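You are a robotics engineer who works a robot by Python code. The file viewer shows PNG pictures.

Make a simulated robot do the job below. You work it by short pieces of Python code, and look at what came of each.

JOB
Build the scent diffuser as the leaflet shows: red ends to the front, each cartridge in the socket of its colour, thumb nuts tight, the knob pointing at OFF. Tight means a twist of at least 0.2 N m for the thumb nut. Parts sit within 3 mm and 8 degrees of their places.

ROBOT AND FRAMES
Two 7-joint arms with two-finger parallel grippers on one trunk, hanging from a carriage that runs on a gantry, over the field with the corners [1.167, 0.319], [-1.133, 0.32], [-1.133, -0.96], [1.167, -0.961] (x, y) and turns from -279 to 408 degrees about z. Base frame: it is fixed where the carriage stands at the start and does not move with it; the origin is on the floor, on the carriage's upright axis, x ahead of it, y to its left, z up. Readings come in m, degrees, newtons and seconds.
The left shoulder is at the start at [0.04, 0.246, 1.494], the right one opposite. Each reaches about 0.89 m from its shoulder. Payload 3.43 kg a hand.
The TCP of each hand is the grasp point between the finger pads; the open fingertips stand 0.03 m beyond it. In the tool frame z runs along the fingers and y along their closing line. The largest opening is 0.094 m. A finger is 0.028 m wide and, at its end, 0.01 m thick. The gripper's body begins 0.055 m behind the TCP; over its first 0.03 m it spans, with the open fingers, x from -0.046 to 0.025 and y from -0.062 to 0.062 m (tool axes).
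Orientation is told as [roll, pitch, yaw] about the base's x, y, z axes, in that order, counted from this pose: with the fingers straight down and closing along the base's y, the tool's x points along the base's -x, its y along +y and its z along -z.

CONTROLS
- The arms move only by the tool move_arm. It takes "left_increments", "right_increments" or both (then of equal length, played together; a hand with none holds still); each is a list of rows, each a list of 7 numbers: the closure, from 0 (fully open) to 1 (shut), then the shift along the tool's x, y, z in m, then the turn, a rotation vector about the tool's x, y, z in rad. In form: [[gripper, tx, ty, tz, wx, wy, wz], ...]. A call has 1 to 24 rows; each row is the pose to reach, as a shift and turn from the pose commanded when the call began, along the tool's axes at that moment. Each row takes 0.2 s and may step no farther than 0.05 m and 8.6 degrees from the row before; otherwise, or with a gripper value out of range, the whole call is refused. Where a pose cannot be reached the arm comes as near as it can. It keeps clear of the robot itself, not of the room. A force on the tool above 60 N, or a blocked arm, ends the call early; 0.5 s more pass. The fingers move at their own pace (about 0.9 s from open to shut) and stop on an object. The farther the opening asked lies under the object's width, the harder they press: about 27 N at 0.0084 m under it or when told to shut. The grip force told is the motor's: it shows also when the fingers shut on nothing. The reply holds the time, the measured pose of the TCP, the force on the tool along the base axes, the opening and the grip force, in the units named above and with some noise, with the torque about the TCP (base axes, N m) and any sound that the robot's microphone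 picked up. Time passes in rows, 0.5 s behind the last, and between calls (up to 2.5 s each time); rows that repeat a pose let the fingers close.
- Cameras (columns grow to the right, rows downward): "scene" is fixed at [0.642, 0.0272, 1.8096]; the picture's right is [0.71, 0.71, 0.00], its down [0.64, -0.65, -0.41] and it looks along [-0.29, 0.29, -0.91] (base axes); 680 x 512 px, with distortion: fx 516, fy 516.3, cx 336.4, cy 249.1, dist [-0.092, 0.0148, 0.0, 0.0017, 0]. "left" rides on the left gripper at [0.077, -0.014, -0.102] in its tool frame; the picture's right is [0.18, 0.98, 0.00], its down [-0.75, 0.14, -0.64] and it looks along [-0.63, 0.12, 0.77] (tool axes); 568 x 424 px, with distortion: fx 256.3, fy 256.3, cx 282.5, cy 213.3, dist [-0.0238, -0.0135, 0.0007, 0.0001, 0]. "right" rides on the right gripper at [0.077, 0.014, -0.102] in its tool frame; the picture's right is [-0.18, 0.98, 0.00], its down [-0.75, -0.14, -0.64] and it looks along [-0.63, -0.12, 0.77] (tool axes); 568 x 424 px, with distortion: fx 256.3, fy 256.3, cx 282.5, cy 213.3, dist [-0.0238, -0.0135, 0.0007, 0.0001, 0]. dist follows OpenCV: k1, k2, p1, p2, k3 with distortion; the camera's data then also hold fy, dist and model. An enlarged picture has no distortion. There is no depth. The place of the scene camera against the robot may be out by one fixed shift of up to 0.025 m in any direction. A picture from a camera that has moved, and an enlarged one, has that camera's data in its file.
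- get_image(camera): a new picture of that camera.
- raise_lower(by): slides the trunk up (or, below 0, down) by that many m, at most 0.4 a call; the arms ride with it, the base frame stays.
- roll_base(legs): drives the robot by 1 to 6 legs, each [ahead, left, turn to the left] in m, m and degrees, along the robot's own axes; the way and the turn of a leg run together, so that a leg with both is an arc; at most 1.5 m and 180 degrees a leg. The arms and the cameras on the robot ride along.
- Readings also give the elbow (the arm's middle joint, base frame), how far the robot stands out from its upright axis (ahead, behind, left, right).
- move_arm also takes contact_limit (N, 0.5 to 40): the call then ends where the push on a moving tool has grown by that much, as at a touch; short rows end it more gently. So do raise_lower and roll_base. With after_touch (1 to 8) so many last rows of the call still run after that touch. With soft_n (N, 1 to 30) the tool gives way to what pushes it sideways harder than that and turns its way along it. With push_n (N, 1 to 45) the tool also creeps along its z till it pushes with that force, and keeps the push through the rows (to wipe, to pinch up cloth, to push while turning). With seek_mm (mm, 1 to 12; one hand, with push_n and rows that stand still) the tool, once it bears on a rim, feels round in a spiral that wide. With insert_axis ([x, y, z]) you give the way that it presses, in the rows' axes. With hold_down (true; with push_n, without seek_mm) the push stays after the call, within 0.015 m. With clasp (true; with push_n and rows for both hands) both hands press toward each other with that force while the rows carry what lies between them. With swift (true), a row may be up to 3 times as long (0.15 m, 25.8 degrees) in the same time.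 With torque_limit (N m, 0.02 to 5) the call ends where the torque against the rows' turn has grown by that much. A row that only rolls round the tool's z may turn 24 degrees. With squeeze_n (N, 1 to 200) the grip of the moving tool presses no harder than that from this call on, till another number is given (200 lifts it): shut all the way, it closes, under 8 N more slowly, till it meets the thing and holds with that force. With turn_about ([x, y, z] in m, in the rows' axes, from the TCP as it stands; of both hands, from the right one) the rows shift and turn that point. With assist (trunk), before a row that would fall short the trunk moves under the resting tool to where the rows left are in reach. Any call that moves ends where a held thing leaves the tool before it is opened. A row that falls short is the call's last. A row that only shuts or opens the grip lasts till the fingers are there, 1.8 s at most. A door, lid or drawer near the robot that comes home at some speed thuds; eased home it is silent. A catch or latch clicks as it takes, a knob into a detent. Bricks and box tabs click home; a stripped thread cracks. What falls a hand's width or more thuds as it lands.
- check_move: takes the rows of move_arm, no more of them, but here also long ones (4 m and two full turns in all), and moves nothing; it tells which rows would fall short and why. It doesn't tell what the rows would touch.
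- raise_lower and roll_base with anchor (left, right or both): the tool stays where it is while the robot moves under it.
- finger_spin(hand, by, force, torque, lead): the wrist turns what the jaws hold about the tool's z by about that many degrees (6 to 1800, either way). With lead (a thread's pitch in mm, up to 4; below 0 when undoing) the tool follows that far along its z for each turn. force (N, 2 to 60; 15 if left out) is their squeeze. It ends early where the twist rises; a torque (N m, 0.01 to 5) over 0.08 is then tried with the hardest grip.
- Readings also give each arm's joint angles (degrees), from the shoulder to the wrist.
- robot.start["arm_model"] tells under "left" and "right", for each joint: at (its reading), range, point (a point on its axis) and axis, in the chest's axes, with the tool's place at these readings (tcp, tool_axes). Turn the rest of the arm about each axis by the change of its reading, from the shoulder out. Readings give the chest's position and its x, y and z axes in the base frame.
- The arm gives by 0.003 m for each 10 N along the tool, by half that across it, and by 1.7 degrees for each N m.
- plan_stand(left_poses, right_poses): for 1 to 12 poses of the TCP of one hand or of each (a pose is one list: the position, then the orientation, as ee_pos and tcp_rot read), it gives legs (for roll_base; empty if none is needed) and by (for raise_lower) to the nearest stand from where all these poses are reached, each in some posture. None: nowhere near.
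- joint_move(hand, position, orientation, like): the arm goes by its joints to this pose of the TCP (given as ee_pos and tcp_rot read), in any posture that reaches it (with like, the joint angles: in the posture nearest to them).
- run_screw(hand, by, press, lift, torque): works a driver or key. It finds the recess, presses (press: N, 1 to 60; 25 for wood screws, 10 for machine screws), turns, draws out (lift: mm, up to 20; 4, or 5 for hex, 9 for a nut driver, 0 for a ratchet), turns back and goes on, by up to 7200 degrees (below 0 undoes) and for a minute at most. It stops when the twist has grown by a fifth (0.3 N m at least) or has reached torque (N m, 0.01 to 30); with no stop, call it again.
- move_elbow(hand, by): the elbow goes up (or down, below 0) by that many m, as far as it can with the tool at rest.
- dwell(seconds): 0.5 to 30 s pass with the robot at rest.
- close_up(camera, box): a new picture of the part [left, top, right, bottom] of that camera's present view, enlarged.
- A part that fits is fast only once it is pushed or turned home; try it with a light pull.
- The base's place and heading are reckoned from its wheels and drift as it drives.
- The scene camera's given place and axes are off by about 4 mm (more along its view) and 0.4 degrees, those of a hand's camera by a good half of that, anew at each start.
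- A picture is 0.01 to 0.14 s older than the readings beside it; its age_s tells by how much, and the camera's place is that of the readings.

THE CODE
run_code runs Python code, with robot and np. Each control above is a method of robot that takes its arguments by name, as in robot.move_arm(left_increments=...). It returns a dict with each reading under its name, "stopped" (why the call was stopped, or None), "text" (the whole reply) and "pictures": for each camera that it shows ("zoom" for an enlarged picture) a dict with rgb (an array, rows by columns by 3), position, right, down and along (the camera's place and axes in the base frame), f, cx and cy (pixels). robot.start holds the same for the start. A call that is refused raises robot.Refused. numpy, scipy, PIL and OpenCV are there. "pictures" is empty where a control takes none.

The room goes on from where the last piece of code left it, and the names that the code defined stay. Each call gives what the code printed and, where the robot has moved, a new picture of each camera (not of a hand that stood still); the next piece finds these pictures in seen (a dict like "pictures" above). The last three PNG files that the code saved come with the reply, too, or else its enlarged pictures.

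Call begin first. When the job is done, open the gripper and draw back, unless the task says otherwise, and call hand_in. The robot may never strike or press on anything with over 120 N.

Request:
begin()

```text
The code runs in /workdir/runs/start0.
time_s: 0.0
left_ee_pos: [0.335, 0.4516, 1.0974]
left_tcp_rot: [0.1, 0.0, 0.0]
left_force: [-0.4, 0.6, 0.3]
left_wrist_torque: [-0.01, 0.01, -0.01]
left_gripper_width: 0.0939
left_gripper_force: 0.1
left_joint angles: [17.6, 79.9, -34.8, 112.7, -77.9, -15.4, 115.6]
left_elbow: [0.0863, 0.5757, 1.4279]
right_ee_pos: [0.3874, 0.0589, 1.1065]
right_tcp_rot: [-0.1, 0.1, 0.1]
right_force: [0.4, 0.4, 0.0]
right_wrist_torque: [0.01, 0.01, 0.0]
right_gripper_width: 0.0942
right_gripper_force: 0.0
right_joint angles: [13.5, -8.3, -43.7, 98.7, 8.4, -114.4, 36.6]
right_elbow: [0.1394, -0.1749, 1.1739]
trunk travel left (down, up): [-0.727, 0.054]
robot x, y, heading: [0.0016, -0.0001, -0.0]
stands out: [0.441, 0.094, 0.651, 0.311]
chest position: [-0.0018, 0.0011, 1.494]
chest axes: [[1.0, 0.0, 0.0], [0.0, 1.0, 0.0], [0.0, 0.0, 1.0]]
at 0 s; pictures: scene, right, left
```

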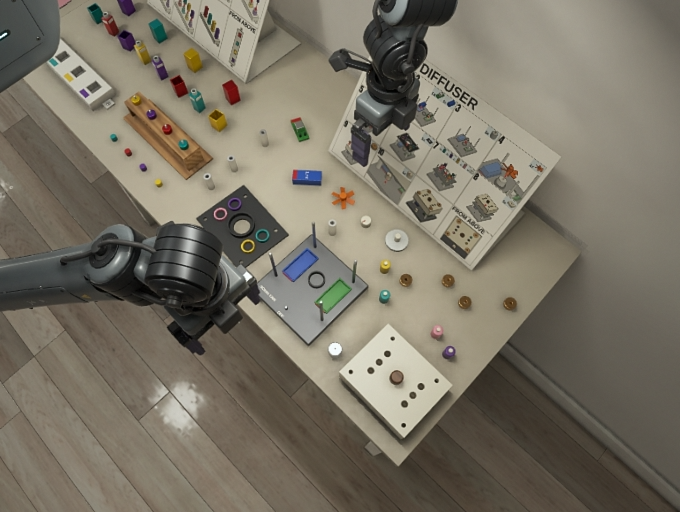

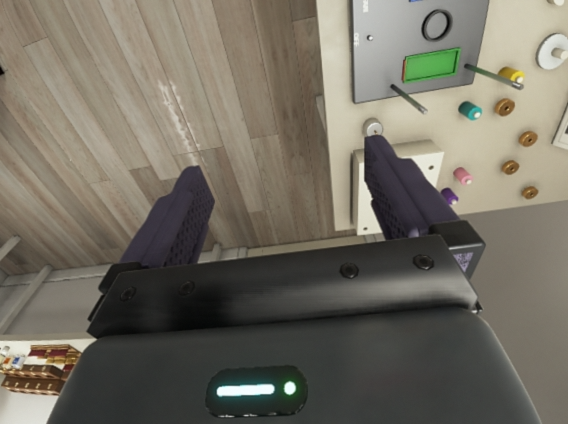

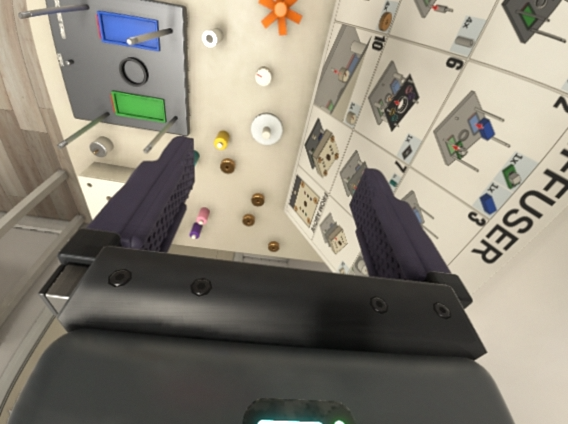

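```python
import json
print(robot.start.keys())
for k,v in robot.start.items():
    if k not in ('pictures','text'): print(k, v)
for c,p in robot.start['pictures'].items():
    print(c,{k:v for k,v in p.items() if k!='rgb'})
r=robot.close_up(camera='scene',box=[320,50,570,280])
r=robot.close_up(camera='scene',box=[180,160,400,360])
r=robot.close_up(camera='scene',box=[310,200,540,450])
```

```text
dict_keys(['stopped', 'text', 'time_s', 'left_ee_pos', 'left_tcp_rot', 'left_force', 'left_wrist_torque', 'left_gripper_width', 'left_gripper_force', 'left_joint angles', 'left_elbow', 'right_ee_pos', 'right_tcp_rot', 'right_force', 'right_wrist_torque', 'right_gripper_width', 'right_gripper_force', 'right_joint angles', 'right_elbow', 'trunk travel left (down, up)', 'robot x, y, heading', 'stands out', 'chest position', 'chest axes', 'pictures', 'arm_model'])
stopped None
time_s 0.0
left_ee_pos [0.335, 0.4516, 1.0974]
left_tcp_rot [0.1, 0.0, 0.0]
left_force [-0.4, 0.6, 0.3]
left_wrist_torque [-0.01, 0.01, -0.01]
left_gripper_width 0.0939
left_gripper_force 0.1
left_joint angles [17.6, 79.9, -34.8, 112.7, -77.9, -15.4, 115.6]
left_elbow [0.0863, 0.5757, 1.4279]
right_ee_pos [0.3874, 0.0589, 1.1065]
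right_tcp_rot [-0.1, 0.1, 0.1]
right_force [0.4, 0.4, 0.0]
right_wrist_torque [0.01, 0.01, 0.0]
right_gripper_width 0.0942
right_gripper_force 0.0
right_joint angles [13.5, -8.3, -43.7, 98.7, 8.4, -114.4, 36.6]
right_elbow [0.1394, -0.1749, 1.1739]
trunk travel left (down, up) [-0.727, 0.054]
robot x, y, heading [0.0016, -0.0001, -0.0]
stands out [0.441, 0.094, 0.651, 0.311]
chest position [-0.0018, 0.0011, 1.494]
chest axes [[1.0, 0.0, 0.0], [0.0, 1.0, 0.0], [0.0, 0.0, 1.0]]
arm_model {'left': {'at': [17.57, 79.92, -34.84, 112.71, -77.93, -15.37, 115.58], 'range': [[-66.0, 170.0], [-23.0, 147.0], [-147.0, 147.0], [2.0, 144.0], [-84.0, 84.0], [-115.0, 115.0], [-172.0, 172.0]], 'point': [[0.04, 0.1732, 0.0], [0.04, 0.2462, 0.0], [0.0454, 0.3463, -0.0169], [0.0877, 0.5766, -0.0655], [0.3436, 0.4702, -0.1309], [0.3346, 0.4515, -0.2062], [0.3346, 0.4515, -0.2612]], 'axis': [[0.0, -1.0, 0.0], [0.9533, 0.0, 0.3019], [-0.0528, -0.9846, 0.1668], [-0.3006, -0.1436, -0.9429], [-0.4163, -0.8697, 0.2652], [-0.902, 0.4318, 0.0], [0.0, 0.0001, 1.0]], 'slides': [False, False, False, False, False, False, False], 'tcp': [0.3346, 0.4514, -0.3962], 'tool_axes': [[-1.0, -0.0001, 0.0], [-0.0001, 1.0, -0.0001], [0.0, -0.0001, -1.0]]}, 'right': {'at': [13.55, -8.32, -43.71, 98.66, 8.38, -114.37, 36.59], 'range': [[-66.0, 170.0], [-23.0, 147.0], [-147.0, 147.0], [2.0, 144.0], [-84.0, 84.0], [-115.0, 115.0], [-172.0, 172.0]], 'point': [[0.04, -0.1732, 0.0], [0.04, -0.2462, 0.0], [0.0636, -0.2315, -0.0978], [0.1398, -0.1758, -0.3176], [0.3303, 0.0171, -0.2304], [0.3875, 0.0595, -0.1982], [0.3875, 0.0595, -0.2532]], 'axis': [[0.0, -1.0, 0.0], [-0.9722, 0.0, -0.2342], [0.2317, 0.1448, -0.9619], [0.6962, -0.7153, 0.0601], [0.3314, 0.2461, -0.9108], [0.5961, -0.8029, -0.0001], [0.0, 0.0001, -1.0]], 'slides':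 [False, False, False, False, False, False, False], 'tcp': [0.3875, 0.0595, -0.3882], 'tool_axes': [[-1.0, 0.0001, 0.0], [0.0001, 1.0, 0.0001], [0.0, 0.0001, -1.0]]}}
scene {'position': array([0.642 , 0.0272, 1.8096]), 'right': array([0.7077, 0.7065, 0.    ]), 'down': array([ 0.6441, -0.6452, -0.4109]), 'along': array([-0.2903,  0.2908, -0.9117]), 'f': 516.0, 'cx': 336.4, 'cy': 249.1, 'fy': 516.3, 'dist': array([-0.092 ,  0.0148,  0.    ,  0.0017,  0.    ]), 'model': 'radial', 'age_s': 0.134}
right {'position': array([0.3095, 0.0733, 1.2066]), 'right': array([ 1.850e-01,  9.828e-01, -6.000e-04]), 'down': array([ 0.7529, -0.1414,  0.6428]), 'along': array([ 0.6316, -0.1194, -0.766 ]), 'f': 256.3, 'cx': 282.5, 'cy': 213.3, 'fy': 256.3, 'dist': array([-0.0238, -0.0135,  0.0007,  0.0001,  0.    ]), 'model': 'radial', 'age_s': 0.138}
left {'position': array([0.2576, 0.4387, 1.2001]), 'right': array([-1.849e-01,  9.828e-01,  1.000e-04]), 'down': array([0.7538, 0.1417, 0.6417]), 'along': array([ 0.6306,  0.1187, -0.767 ]), 'f': 256.3, 'cx': 282.5, 'cy': 213.3, 'fy': 256.3, 'dist': array([-0.0238, -0.0135,  0.0007,  0.0001,  0.    ]), 'model': 'radial', 'age_s': 0.12}
at 0 s; pictures: 002_zoom.png, 003_zoom.png, 004_zoom.png
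```

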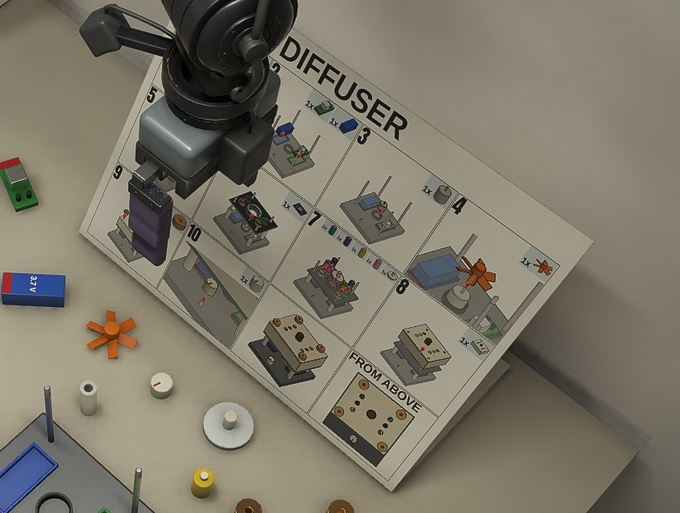

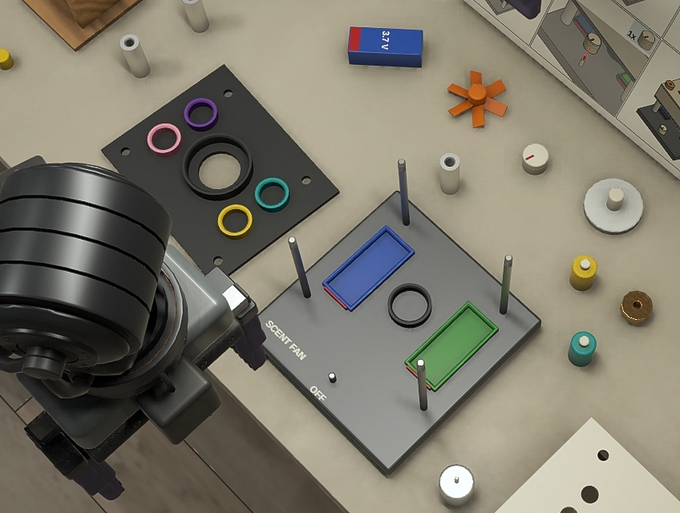

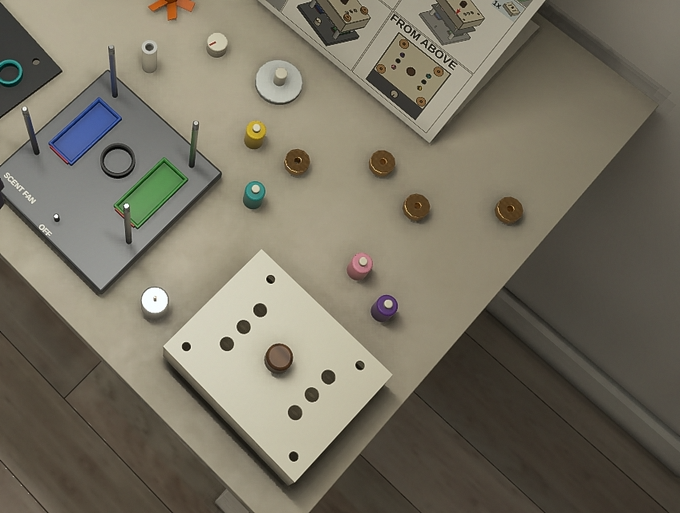

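```python
r=robot.close_up(camera='scene',box=[30,0,330,225])
r=robot.close_up(camera='left',box=[280,0,568,290])
r=robot.close_up(camera='left',box=[20,0,320,260])
```

```text
at 0 s; pictures: 005_zoom.png, 006_zoom.png, 007_zoom.png
```

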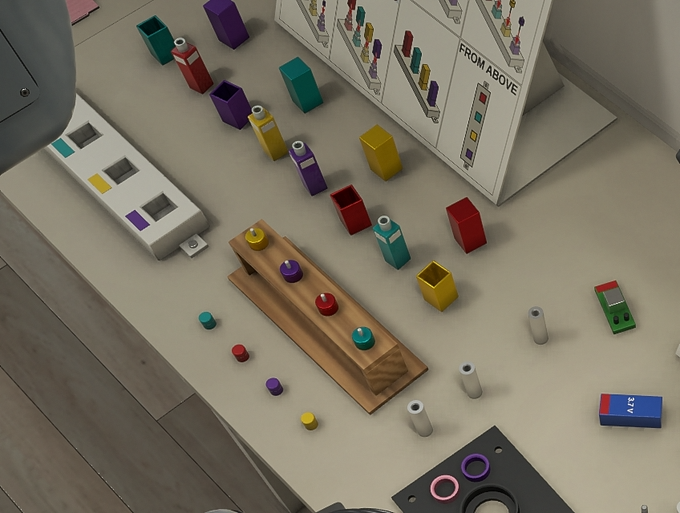

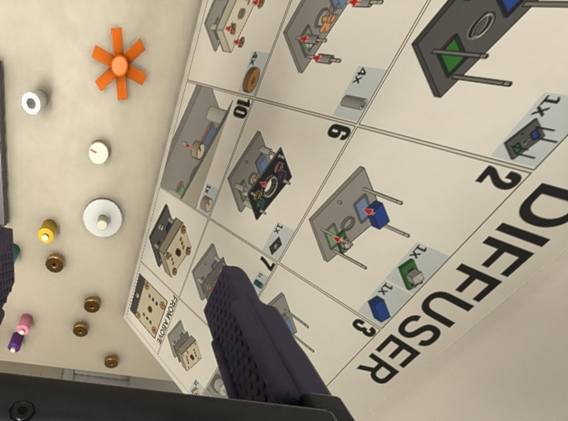

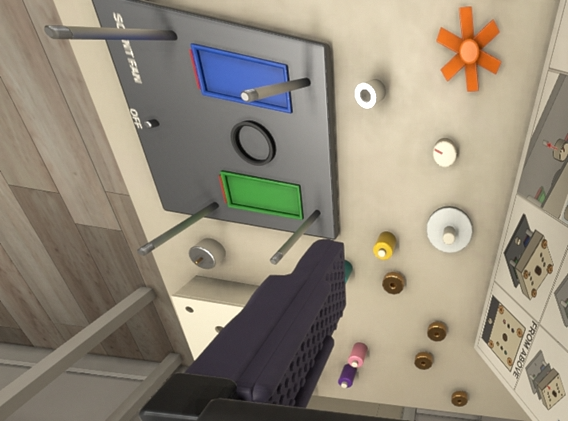

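```python
import cv2
from PIL import Image, ImageDraw
from scipy.spatial.transform import Rotation as Rot
np.set_printoptions(precision=4,suppress=True,linewidth=160)
def K_of(p):
    return np.array([[p['f'],0,p['cx']],[0,p.get('fy',p['f']),p['cy']],[0,0,1.]])
def D_of(p):
    d=p.get('dist',None)
    return np.zeros(5) if d is None else np.array(d,float)
def Rcam(p):
    M=np.array([p['right'],p['down'],p['along']],float).T
    u,s,vt=np.linalg.svd(M); return u@vt
def ray(p,uv):
    n=cv2.undistortPoints(np.array([[uv]],float),K_of(p),D_of(p))[0,0]
    d=Rcam(p)@np.array([n[0],n[1],1.]); return np.array(p['position'],float),d/np.linalg.norm(d)
def onz(p,uv,z):
    o,d=ray(p,uv); return o+d*(z-o[2])/d[2]
def proj(p,P):
    P=np.atleast_2d(np.array(P,float)); Q=(P-np.array(p['position']))@Rcam(p)
    uv,_=cv2.projectPoints(Q,np.zeros(3),np.zeros(3),K_of(p),D_of(p)); 
    return uv[:,0,:] if len(P)>1 else uv[0,0]
def tri(obs):
    A=np.zeros((3,3));b=np.zeros(3);rs=[]
    for p,uv in obs:
        o,d=ray(p,uv);M=np.eye(3)-np.outer(d,d);A+=M;b+=M@o;rs.append((o,M))
    X=np.linalg.solve(A,b)
    return X,[round(float(np.linalg.norm(M@(X-o))),4) for o,M in rs]
S0=robot.start['pictures']
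sc,lc,rc=S0['scene'],S0['left'],S0['right']
print('fan',tri([(sc,(343,197)),(lc,(280,11))]))
print('knob',tri([(sc,(365.5,220.5)),(lc,(263,76))]))
print('nut',tri([(sc,(510,303.5)),(lc,(274,245)),(rc,(531,192))]))
print('nut',tri([(sc,(405.5,280)),(lc,(228,166)),(rc,(505,106))]))
print('ring',tri([(sc,(316.5,280)),(lc,(134,71)),(rc,(435,24))]))
print('ring',tri([(lc,(134,71)),(rc,(435,24))]))
print('nut',tri([(lc,(228,166)),(rc,(505,106))]))
z=robot.close_up(camera='scene',box=[320,50,570,280])['pictures']['zoom']
print({k:v for k,v in z.items() if k!='rgb'}, z['rgb'].shape)
```

```text
fan (array([0.2612, 0.4343, 0.8457]), [0.004, 0.004])
knob (array([0.3323, 0.4267, 0.8439]), [0.0018, 0.0018])
nut (array([0.664 , 0.4982, 0.8183]), [0.0081, 0.002, 0.0064])
nut (array([0.4817, 0.3875, 0.8213]), [0.0073, 0.0027, 0.0077])
ring (array([0.3568, 0.2583, 0.8301]), [0.0074, 0.0035, 0.007])
ring (array([0.3615, 0.256 , 0.8206]), [0.0005, 0.0005])
nut (array([0.4888, 0.3872, 0.8112]), [0.0015, 0.0015])
{'position': array([0.642 , 0.0272, 1.8096]), 'right': array([0.7077, 0.7065, 0.    ]), 'down': array([ 0.6441, -0.6452, -0.4109]), 'along': array([-0.2903,  0.2908, -0.9117]), 'f': 1118.7, 'cx': 97.2, 'cy': 445.0, 'age_s': 0.134} (513, 680, 3)
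at 0 s; pictures: 008_zoom.png
```

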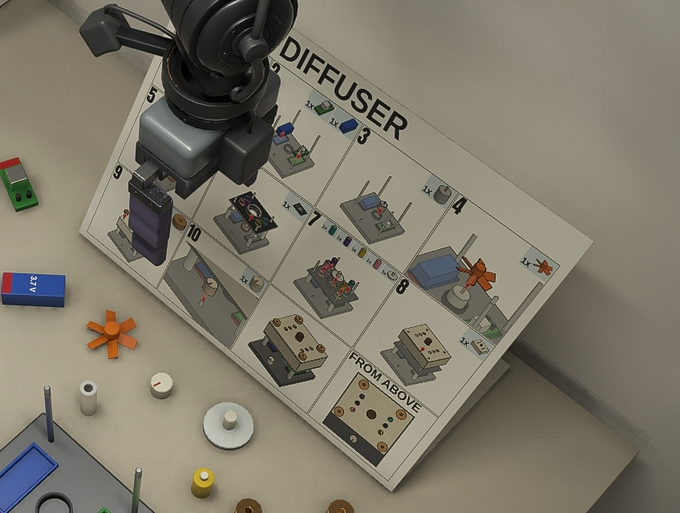

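```python
# rough scene shift
for nm,X,uv in [('ring',[0.3615,0.256,0.8206],(316.5,280)),('nut',[0.4888,0.3872,0.8112],(405.5,280))]:
    o,d=ray(sc,uv); X=np.array(X); print(nm,(np.eye(3)-np.outer(d,d))@(X-o))
pts={'tab_fr':(399,465),'tab_br':(581,251),'tab_fl':(150,222),'leaf_bl':(331,151),'leaf_br':(474,268),'leaf2_br':(247,83),
'base1':(310,343),'base2':(369,286),'base3':(310,234),'cover':(396,385),'plate':(243,226),'batt':(307,179),'pcb':(300,130),'sp1':(209,187),'sp2':(233,169),'sp3':(264,144),'sp4':(333,232),'motor':(335,351),'pad':(397,240),'yellow':(384,270),'teal':(384,300),'pink':(436,336),'purple':(448,356),'rack':(212,160),'ycup':(219,128)}
for k,v in pts.items(): print(k,onz(sc,v,0.81))
print(tri([(sc,(559,155)),(lc,(385,290))]))
for x,y in [(0.3,0.3),(0.7,0.5),(0.0,0.4)]:
    pass
```

```text
ring [ 0.0126 -0.0074 -0.0055]
nut [ 0.0131 -0.0079 -0.0051]
tab_fr [0.7072 0.1222 0.81  ]
tab_br [0.7009 0.7162 0.81  ]
tab_fl [-0.014   0.1016  0.81  ]
leaf_bl [0.1375 0.5146 0.81  ]
leaf_br [0.5591 0.5195 0.81  ]
leaf2_br [-0.1608  0.5116  0.81  ]
base1 [0.4301 0.1657 0.81  ]
base2 [0.4301 0.3345 0.81  ]
base3 [0.2583 0.3311 0.81  ]
cover [0.6055 0.2249 0.81  ]
plate [0.1408 0.2413 0.81  ]
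batt [0.1533 0.4223 0.81  ]
pcb [0.042  0.5051 0.81  ]
sp1 [0.0104 0.2512 0.81  ]
sp2 [0.0125 0.3208 0.81  ]
sp3 [0.0112 0.4175 0.81  ]
sp4 [0.2899 0.3695 0.81  ]
motor [0.4762 0.1893 0.81  ]
pad [0.4005 0.4529 0.81  ]
yellow [0.4278 0.3824 0.81  ]
teal [0.4726 0.3341 0.81  ]
pink [0.5971 0.3518 0.81  ]
purple [0.6402 0.3379 0.81  ]
rack [-0.0418  0.3023  0.81  ]
ycup [-0.1018  0.3723  0.81  ]
(array([0.5513, 0.6749, 1.0062]), [0.0346, 0.0346])
at 0 s; pictures: none, as the robot has not moved
```

```python
r=robot.roll_base(legs=[[0.0,-0.42,0]])
print(r['text'])
```

```text
time_s: 2.8
left_ee_pos: [0.3345, 0.0347, 1.0985]
left_tcp_rot: [0.1, 0.0, 0.0]
left_force: [-0.5, 1.0, -0.6]
left_wrist_torque: [0.01, 0.01, 0.0]
left_gripper_width: 0.0939
left_gripper_force: 0.1
left_joint angles: [17.6, 79.9, -34.8, 112.7, -77.9, -15.4, 115.6]
left_elbow: [0.0888, 0.1591, 1.4291]
right_ee_pos: [0.3867, -0.3584, 1.1051]
right_tcp_rot: [-0.1, 0.1, 0.1]
right_force: [-0.6, 0.6, -0.1]
right_wrist_torque: [-0.01, 0.02, 0.03]
right_gripper_width: 0.0942
right_gripper_force: 0.2
right_joint angles: [13.5, -8.3, -43.7, 98.7, 8.4, -114.4, 36.6]
right_elbow: [0.1412, -0.5947, 1.1762]
trunk travel left (down, up): [-0.727, 0.054]
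robot x, y, heading: [-0.0009, -0.4157, 0.0]
stands out: [0.441, 0.094, 0.65, 0.311]
chest position: [0.0003, -0.4175, 1.4938]
chest axes: [[1.0, 0.0, 0.0], [0.0, 1.0, -0.0001], [0.0, 0.0001, 1.0]]
at 3 s; pictures: scene, right, left
```

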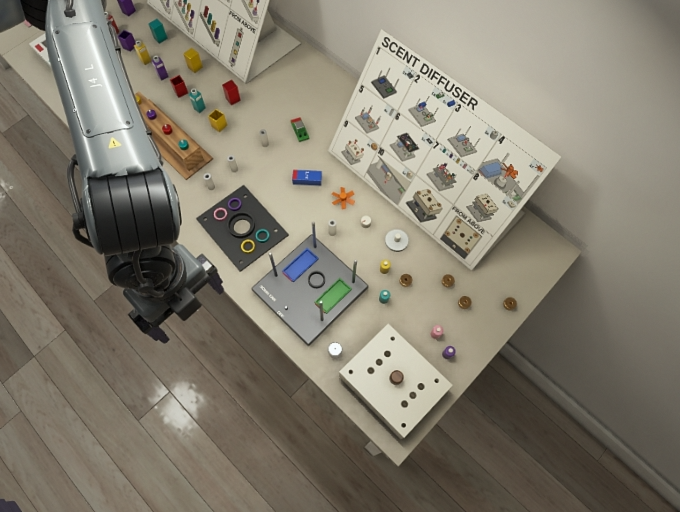

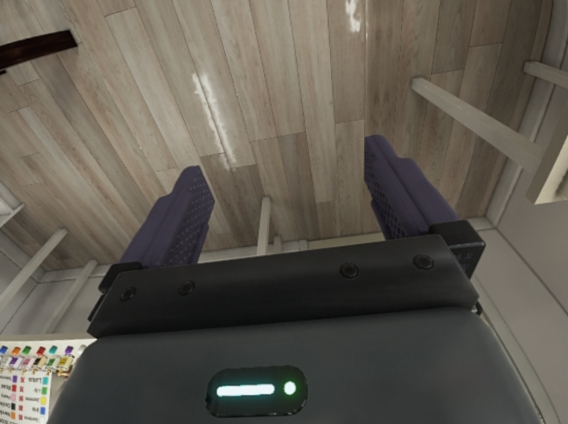

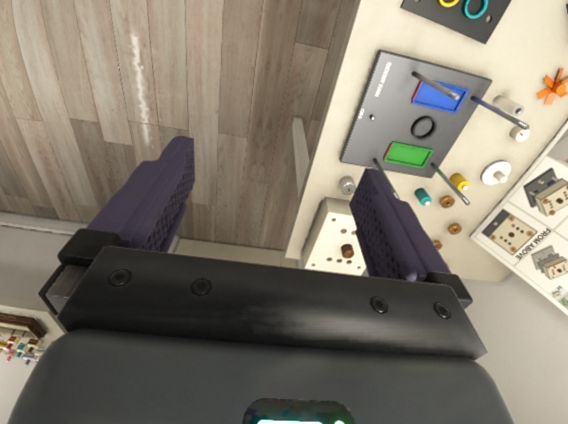

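```python
REF={}
REF['full']=robot.get_image(camera='scene')['pictures']['scene']
for nm,b in [('A',[30,0,200,128]),('B',[150,60,320,188]),('C',[180,160,350,288]),('D',[240,220,410,348]),('E',[340,220,530,363]),('F',[320,310,480,450])]:
    REF[nm]=robot.close_up(camera='scene',box=b)['pictures']['zoom']
def zoom(cam,box): return robot.close_up(camera=cam,box=[int(round(b)) for b in box])['pictures']['zoom']
def save(a,name):
    Image.fromarray(np.asarray(a).astype(np.uint8)).save(name)
def rot_img(a,ang,scale=1.0):
    im=Image.fromarray(a)
    if scale!=1: im=im.resize((int(im.width*scale),int(im.height*scale)),Image.LANCZOS)
    return np.array(im.rotate(ang,resample=Image.BICUBIC,expand=True))
z1=zoom('scene',[350,45,463,135]); z2=zoom('scene',[330,110,443,210]); z3=zoom('scene',[435,110,560,205])
save(rot_img(z1['rgb'],35,1.4),'a.png');save(rot_img(z2['rgb'],35,1.4),'b.png');save(rot_img(z3['rgb'],35,1.4),'c.png')
```

```text
at 3 s; pictures: a.png, b.png, c.png
```

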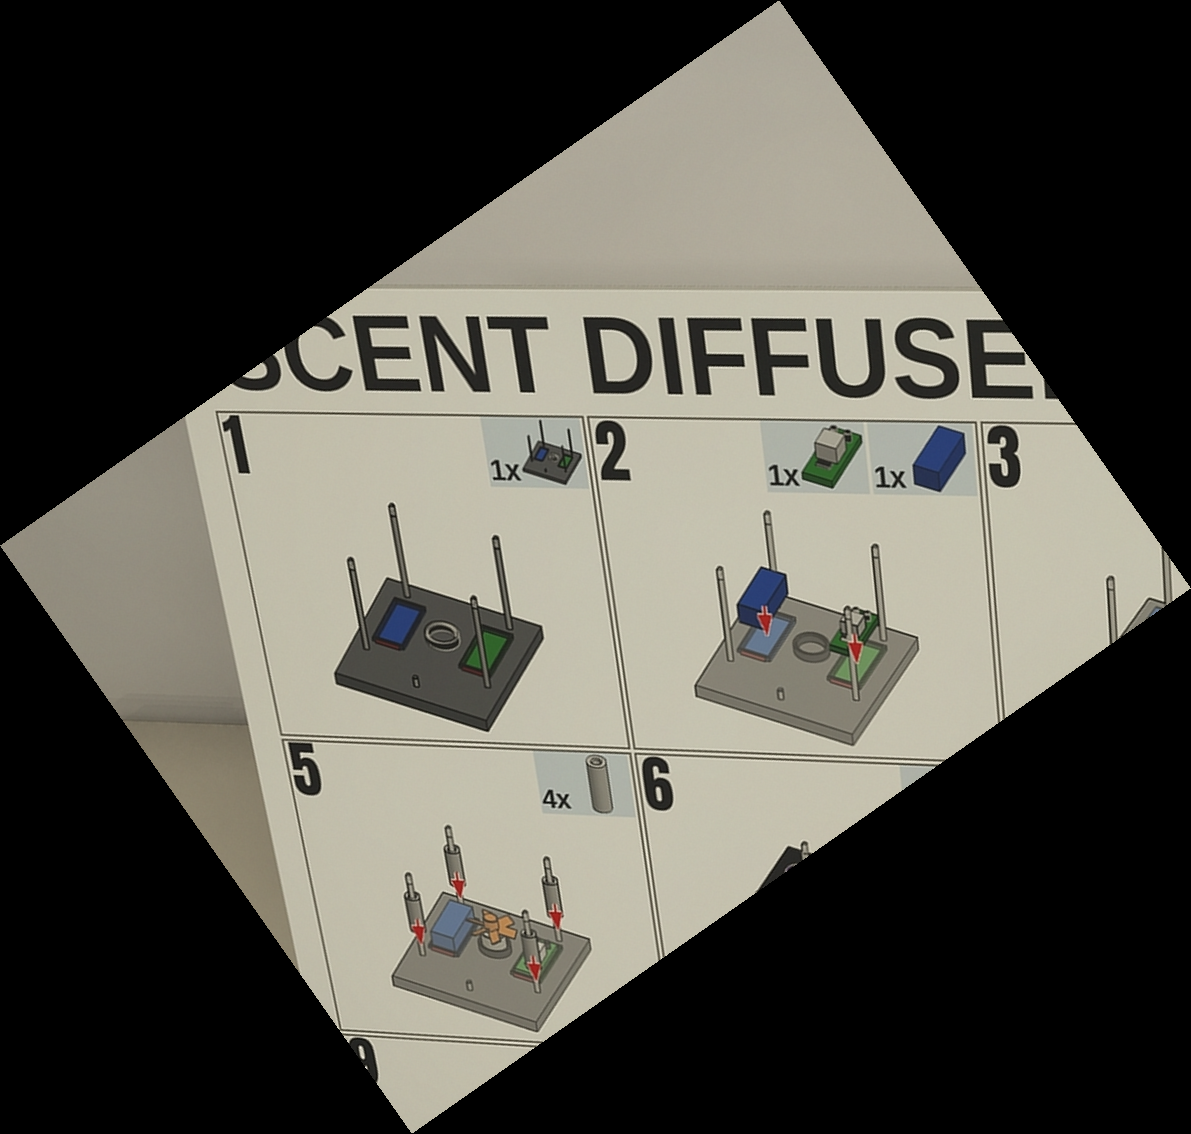

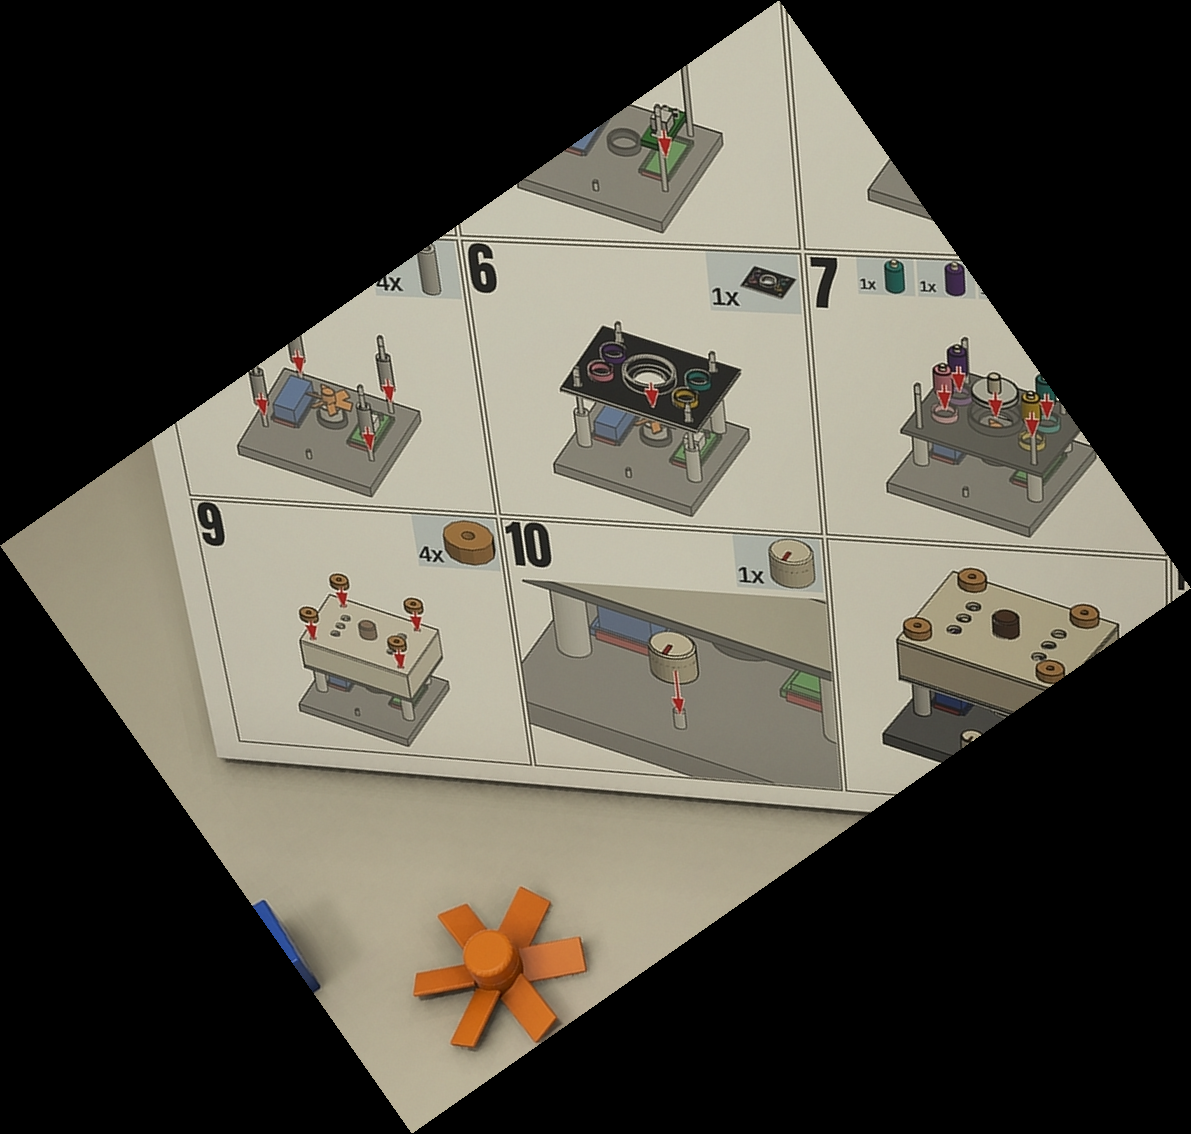

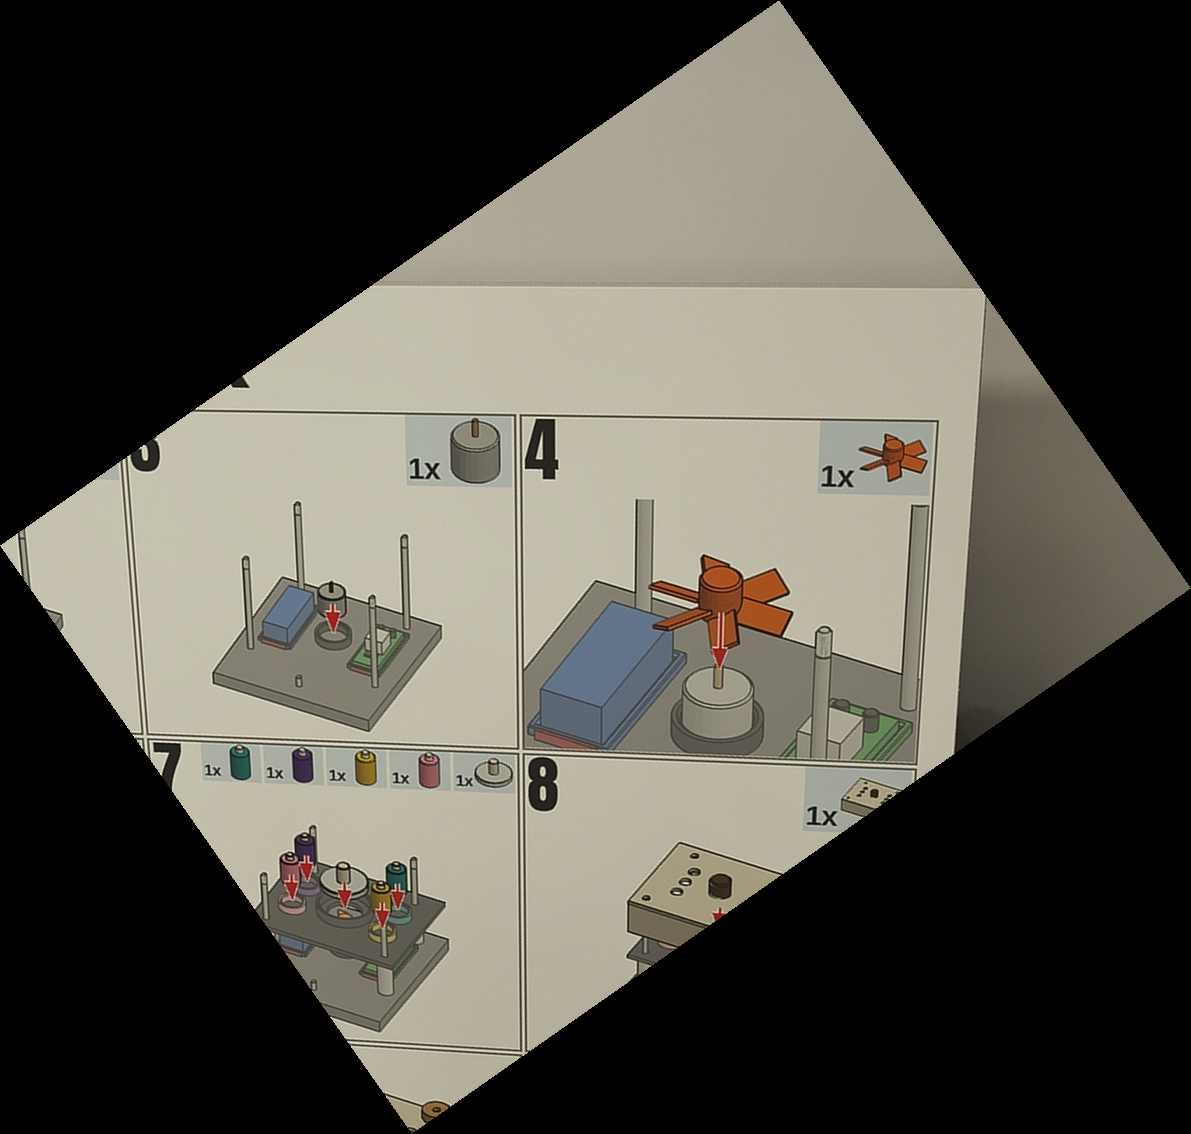

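```python
z1=zoom('scene',[400,175,513,268]); 
save(rot_img(z1['rgb'],35,1.3),'a.png')
save(REF['B']['rgb'],'b.png'); save(REF['D']['rgb'],'c.png')
```

```text
at 3 s; pictures: a.png, b.png, c.png
```

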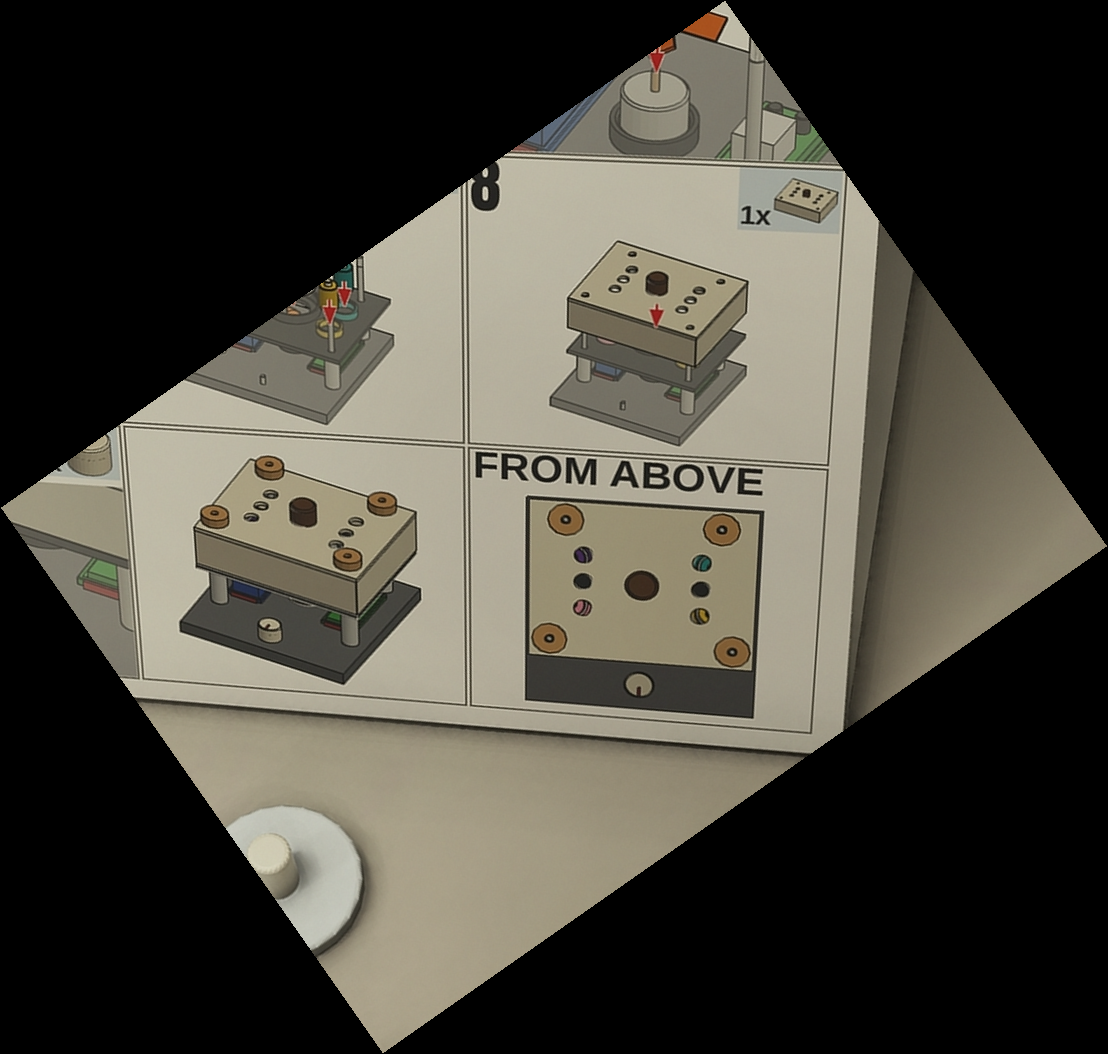

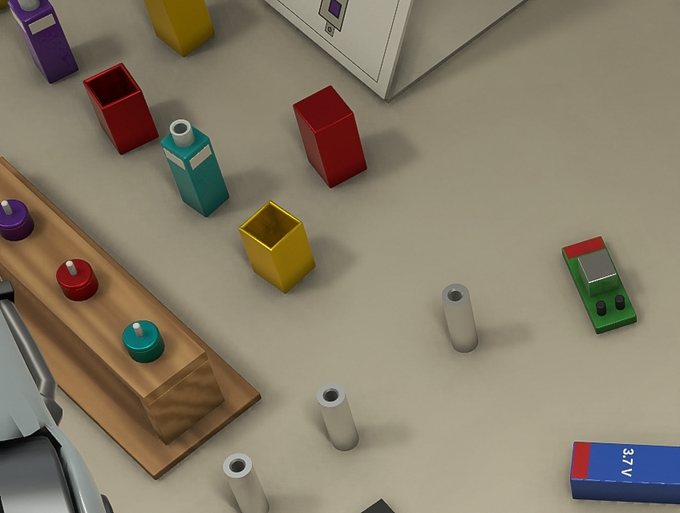

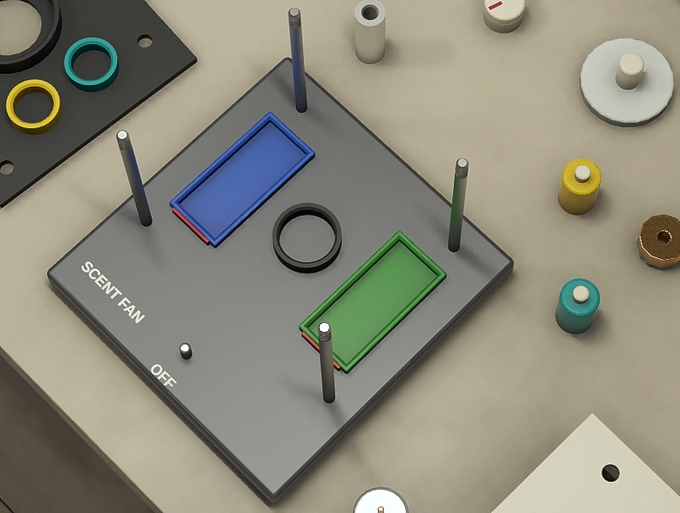

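```python
from scipy.optimize import least_squares
AM=robot.start['arm_model']
R0=np.diag([-1.,1,-1])
def rpy2R(rpy): return Rot.from_euler('xyz',rpy,degrees=True).as_matrix()@R0
def R2rpy(R): return Rot.from_matrix(R@R0.T).as_euler('xyz',degrees=True)
def fk(h,q):
    m=AM[h]; R=np.eye(3); t=np.zeros(3); pts=[]
    for i in range(7):
        p=np.array(m['point'][i]); a=np.array(m['axis'][i]); a=a/np.linalg.norm(a)
        pts.append(R@p+t)
        Ri=Rot.from_rotvec(a*np.radians(q[i]-m['at'][i])).as_matrix()
        t=t+R@(p-Ri@p); R=R@Ri
    return R@np.array(m['tcp'])+t, R@np.array(m['tool_axes']).T, pts
def ik(h,P,R,q0,w=0.002):
    rg=np.array(AM[h]['range']); mid=rg.mean(1); half=(rg[:,1]-rg[:,0])/2
    def f(q):
        p,r,_=fk(h,q)
        return np.r_[(p-P)*10,Rot.from_matrix(r@R.T).as_rotvec()*3,w*10*((q-mid)/half)**3]
    s=least_squares(f,np.clip(q0,rg[:,0]+1,rg[:,1]-1),bounds=(rg[:,0],rg[:,1]))
    p,r,pts=fk(h,s.x)
    return s.x,np.linalg.norm(p-P),pts
def tochest(P,R,st):
    Rz=Rot.from_euler('z',st[3],degrees=True).as_matrix()
    return Rz.T@(np.array(P)-np.array(st[:3])),Rz.T@R
qL=np.array([17.6,79.9,-34.8,112.7,-77.9,-15.4,115.6])
for st in [(0.35,-0.10,1.30,90),(0.35,-0.10,1.38,90)]:
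  print(st)
  for P in [(0.355,0.27,0.84),(0.355,0.27,1.0),(0.05,0.5,0.84),(0.02,0.25,0.85),(0.355,0.18,0.85),(0.42,0.32,0.93)]:
    for yaw in [90]:
        p,R=tochest(P,rpy2R([0,0,yaw]),st)
        q,e,pts=ik('left',p,R,np.array([20,40,0,80,0,-40,0.]))
        print(P,yaw,q.round(0),round(e,4),'elbow',pts[3].round(2))
```

```text
(0.35, -0.1, 1.3, 90)
(0.355, 0.27, 0.84) 90 [   7.    1.  -45.  100.   22. -106.   24.] 0.0 elbow [ 0.11  0.23 -0.33]
(0.355, 0.27, 1.0) 90 [   6.   -5.  -37.  116.    0. -115.   37.] 0.043 elbow [ 0.1   0.2  -0.33]
(0.05, 0.5, 0.84) 90 [ 34.   4.  12.  59. -43. -95.  31.] 0.0 elbow [ 0.26  0.28 -0.26]
(0.02, 0.25, 0.85) 90 [ -11.    8.    3.  118.   28. -109.  -28.] 0.0 elbow [ 0.    0.3  -0.33]
(0.355, 0.18, 0.85) 90 [   0.    8.  -53.  114.   16. -108.   38.] 0.0 elbow [ 0.06  0.27 -0.34]
(0.42, 0.32, 0.93) 90 [  19.  -12.  -41.   93.    9. -115.   34.] 0.0001 elbow [ 0.17  0.16 -0.3 ]
(0.35, -0.1, 1.38, 90)
(0.355, 0.27, 0.84) 90 [  3.  -2. -40.  89.  12. -93.  28.] 0.0 elbow [ 0.08  0.21 -0.34]
(0.355, 0.27, 1.0) 90 [   6.   -4.  -37.  109.    0. -115.   37.] 0.0081 elbow [ 0.1   0.2  -0.33]
(0.05, 0.5, 0.84) 90 [ 40.  12.  -6.  38. -46. -72.  41.] 0.0 elbow [ 0.28  0.31 -0.24]
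(0.02, 0.25, 0.85) 90 [-11.   3.   4. 105.  37. -96. -40.] 0.0 elbow [ 0.01  0.26 -0.34]
(0.355, 0.18, 0.85) 90 [ -3.   7. -52. 102.  18. -95.  34.] 0.0 elbow [ 0.04  0.26 -0.34]
(0.42, 0.32, 0.93) 90 [  17.  -10.  -46.   84.   23. -104.   23.] 0.0 elbow [ 0.16  0.17 -0.31]
at 3 s; pictures: none, as the robot has not moved
```

```python
r=robot.roll_base(legs=[[0,0,90],[0,-0.35,0]])
print(r['text'])
```

```text
time_s: 9.1
left_ee_pos: [-0.1099, -0.0878, 1.0979]
left_tcp_rot: [0.0, 0.0, 92.4]
left_force: [-0.3, -0.5, -0.5]
left_wrist_torque: [-0.02, 0.01, 0.01]
left_gripper_width: 0.0939
left_gripper_force: 0.0
left_joint angles: [17.6, 79.9, -34.8, 112.7, -77.9, -15.4, 115.6]
left_elbow: [-0.2254, -0.3418, 1.4308]
right_ee_pos: [0.2802, -0.0189, 1.1055]
right_tcp_rot: [0.0, 0.1, 92.4]
right_force: [-0.1, 0.9, -0.4]
right_wrist_torque: [0.02, 0.02, -0.01]
right_gripper_width: 0.0942
right_gripper_force: 0.1
right_joint angles: [13.5, -8.3, -43.7, 98.7, 8.4, -114.4, 36.6]
right_elbow: [0.5252, -0.2577, 1.1765]
trunk travel left (down, up): [-0.727, 0.054]
robot x, y, heading: [0.3551, -0.4048, 92.5]
stands out: [0.441, 0.094, 0.651, 0.311]
chest position: [0.3567, -0.4039, 1.4931]
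chest axes: [[-0.0414, 0.9991, 0.0], [-0.9991, -0.0414, 0.0002], [0.0002, 0.0, 1.0]]
at 9 s; pictures: scene, right, left
```

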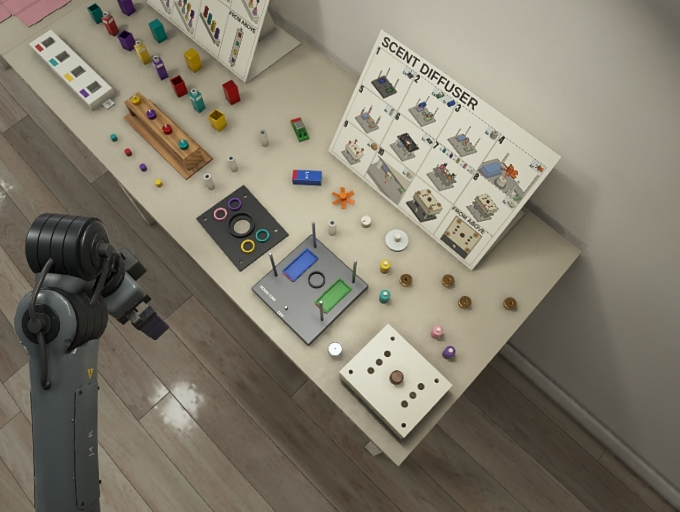

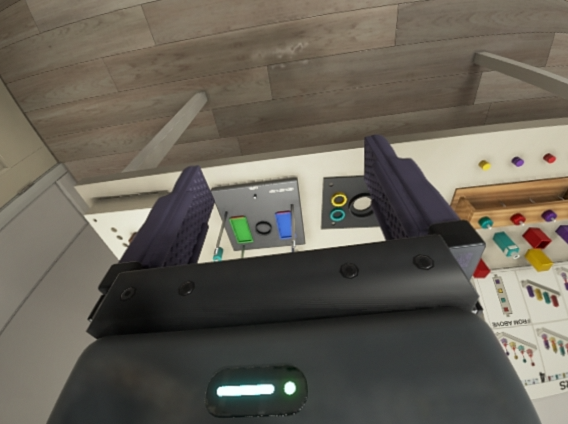

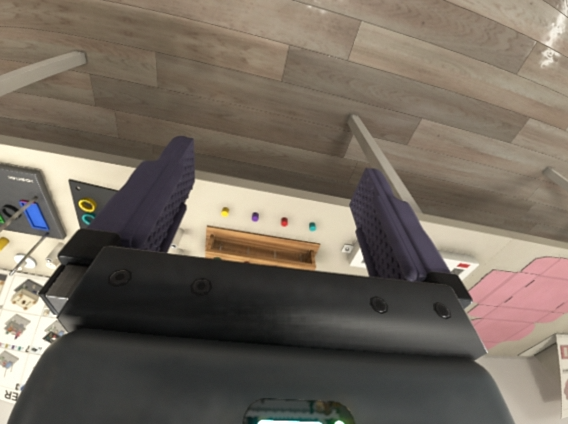

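```python
ST={'last':r}
GR={'left':0.0,'right':0.0}
def upd(r): ST['last']=r; return r
def pose(h,r=None):
    r=r or ST['last']; return np.array(r[h+'_ee_pos'],float), rpy2R(r[h+'_tcp_rot'])
def brief(r,h=None):
    for hh in ([h] if h else ['left','right']):
        print(hh,'p',r[hh+'_ee_pos'],'rot',r[hh+'_tcp_rot'],'F',r[hh+'_force'],'T',r[hh+'_wrist_torque'],'w',r[hh+'_gripper_width'],'gf',r[hh+'_gripper_force'],'q',r[hh+'_joint angles'])
    if r['stopped']: print('STOPPED:',r['stopped'])
    known=('time_s','left_','right_','trunk travel','robot x','stands out','chest ')
    ex=[l for l in r['text'].split('\n') if not l.startswith(known) and l.strip()]
    if ex: print('  TXT:',' | '.join(ex))
def g_of(w): return float(np.clip(1-w/0.094,0,1))
def rows_to(h,P,R,g,step=0.03,astep=7.0,start=None,ease=True):
    p0,Rc=start if start is not None else pose(h)
    d=Rc.T@(np.array(P,float)-p0); rv=Rot.from_matrix(Rc.T@R).as_rotvec()
    n=int(max(1,np.ceil(np.linalg.norm(d)/step),np.ceil(np.degrees(np.linalg.norm(rv))/astep)))
    return [[g]+list(d*(i+1)/n)+list(rv*(i+1)/n) for i in range(n)]
def goto(h,P=None,yaw=None,R=None,g=None,step=0.03,astep=7.0,hold=0,quiet=False,**kw):
    p0,Rc=pose(h)
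    if P is None: P=p0
    if R is None: R=rpy2R([0,0,yaw]) if yaw is not None else Rc
    if g is not None: GR[h]=g
    for it in range(12):
        rows=rows_to(h,P,R,GR[h],step,astep)
        last=len(rows)+hold<=24
        if last: rows=rows+[rows[-1]]*hold
        else: rows=rows[:min(24,len(rows)-1)] if len(rows)>1 else rows
        r=upd(robot.move_arm(**{h+'_increments':[[float(x) for x in q] for q in rows]},**kw))
        if last or r['stopped']: break
    if not quiet or r['stopped']: brief(r,h)
    return r
r=upd(robot.joint_move(hand='left',position=[0.14,-0.07,1.08],orientation=[0,0,90],like=[5,20,-20,100,0,-95,5])); brief(r,'left')
r=upd(robot.joint_move(hand='right',position=[0.54,-0.05,1.08],orientation=[0,0,90],like=[5,20,-20,100,0,-95,5])); brief(r,'right')
L=[]
for i in range(6):
    r=upd(robot.dwell(seconds=0.5)); L.append(np.r_[r['left_ee_pos'],r['left_tcp_rot'],r['left_force'],r['robot x, y, heading']])
print(np.array(L))
```

```text
Traceback (most recent call last):
  File "code10", line 34, in <module>
    r=upd(robot.joint_move(hand='left',position=[0.14,-0.07,1.08],orientation=[0,0,90],like=[5,20,-20,100,0,-95,5])); brief(r,'left')
          ~~~~~~~~~~~~~~~~^^^^^^^^^^^^^^^^^^^^^^^^^^^^^^^^^^^^^^^^^^^^^^^^^^^^^^^^^^^^^^^^^^^^^^^^^^^^^^^^^^^^^^^^^
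Refused: it found no way there; nothing moved
at 9 s; pictures: scene
```

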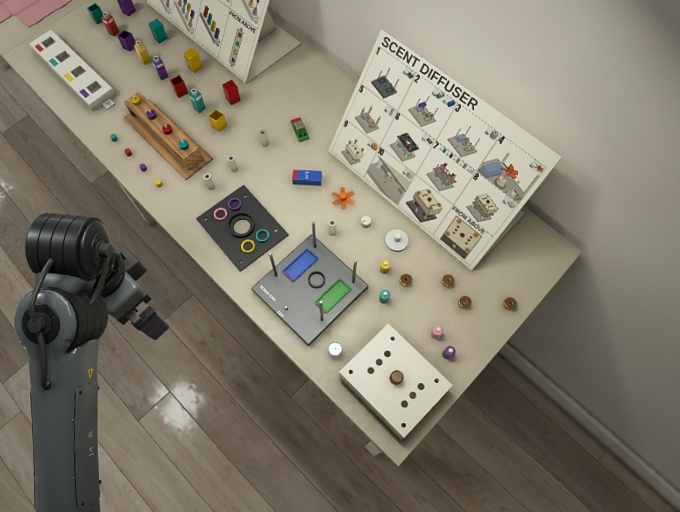

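```python
r=goto('right',[0.55,-0.05,1.08],yaw=90)
try:
    r=upd(robot.joint_move(hand='left',position=[0.10,-0.05,1.05],orientation=[0,0,90],like=[5,20,-10,100,0,-95,5])); brief(r,'left')
except robot.Refused as e:
    print(e)
    r=goto('left',[0.10,-0.05,1.06],yaw=90)
L=[]
for i in range(6):
    r=upd(robot.dwell(seconds=0.5)); L.append(np.r_[r['left_ee_pos'],r['left_tcp_rot'],r['left_force'],r['robot x, y, heading']])
print(np.array(L))
```

```text
right p [0.3445, -0.0251, 1.0993] rot [0.1, -0.1, 91.9] F [-0.3, 0.1, -0.3] T [0.01, 0.0, 0.0] w 0.0942 gf 0.0 q [7.1, -3.4, -37.0, 107.6, 3.7, -115.3, 34.3]
  TXT: right hand out of reach, approached as far as the arm can: row 3 (row 3: joint 6 at its end (1 is at the shoulder); short by 0.018 m and 0.0 degrees) | right joints allow a turn about the tool's z of: [140.0, -10.0]
it found no way there; nothing moved
left p [0.0985, -0.0503, 1.06] rot [0.1, 0.1, 90.0] F [-0.2, -0.7, 0.3] T [0.01, 0.0, 0.0] w 0.0939 gf 0.1 q [63.5, 52.1, -89.7, 114.8, -77.5, -23.2, 147.6]
  TXT: left joints allow a turn about the tool's z of: [330.0, -20.0]
[[ 0.0986 -0.0502  1.0601  0.1     0.1    90.      0.9     0.1    -0.9     0.355  -0.4024 92.3   ]
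 [ 0.0987 -0.0502  1.0601  0.1     0.1    90.     -0.3    -0.3     0.2     0.355  -0.4024 92.3   ]
 [ 0.0987 -0.0502  1.0601  0.1     0.     90.     -0.4    -0.8     0.2     0.355  -0.4024 92.3   ]
 [ 0.0986 -0.0502  1.0601  0.1     0.1    90.      0.6    -0.7     0.3     0.355  -0.4024 92.3   ]
 [ 0.0986 -0.0502  1.0601  0.1     0.1    90.     -0.8    -0.2    -1.1     0.355  -0.4024 92.3   ]
 [ 0.0986 -0.0502  1.0601  0.1     0.1    90.     -0.2     0.3     0.2     0.355  -0.4024 92.3   ]]
at 16 s; pictures: scene, right, left
```

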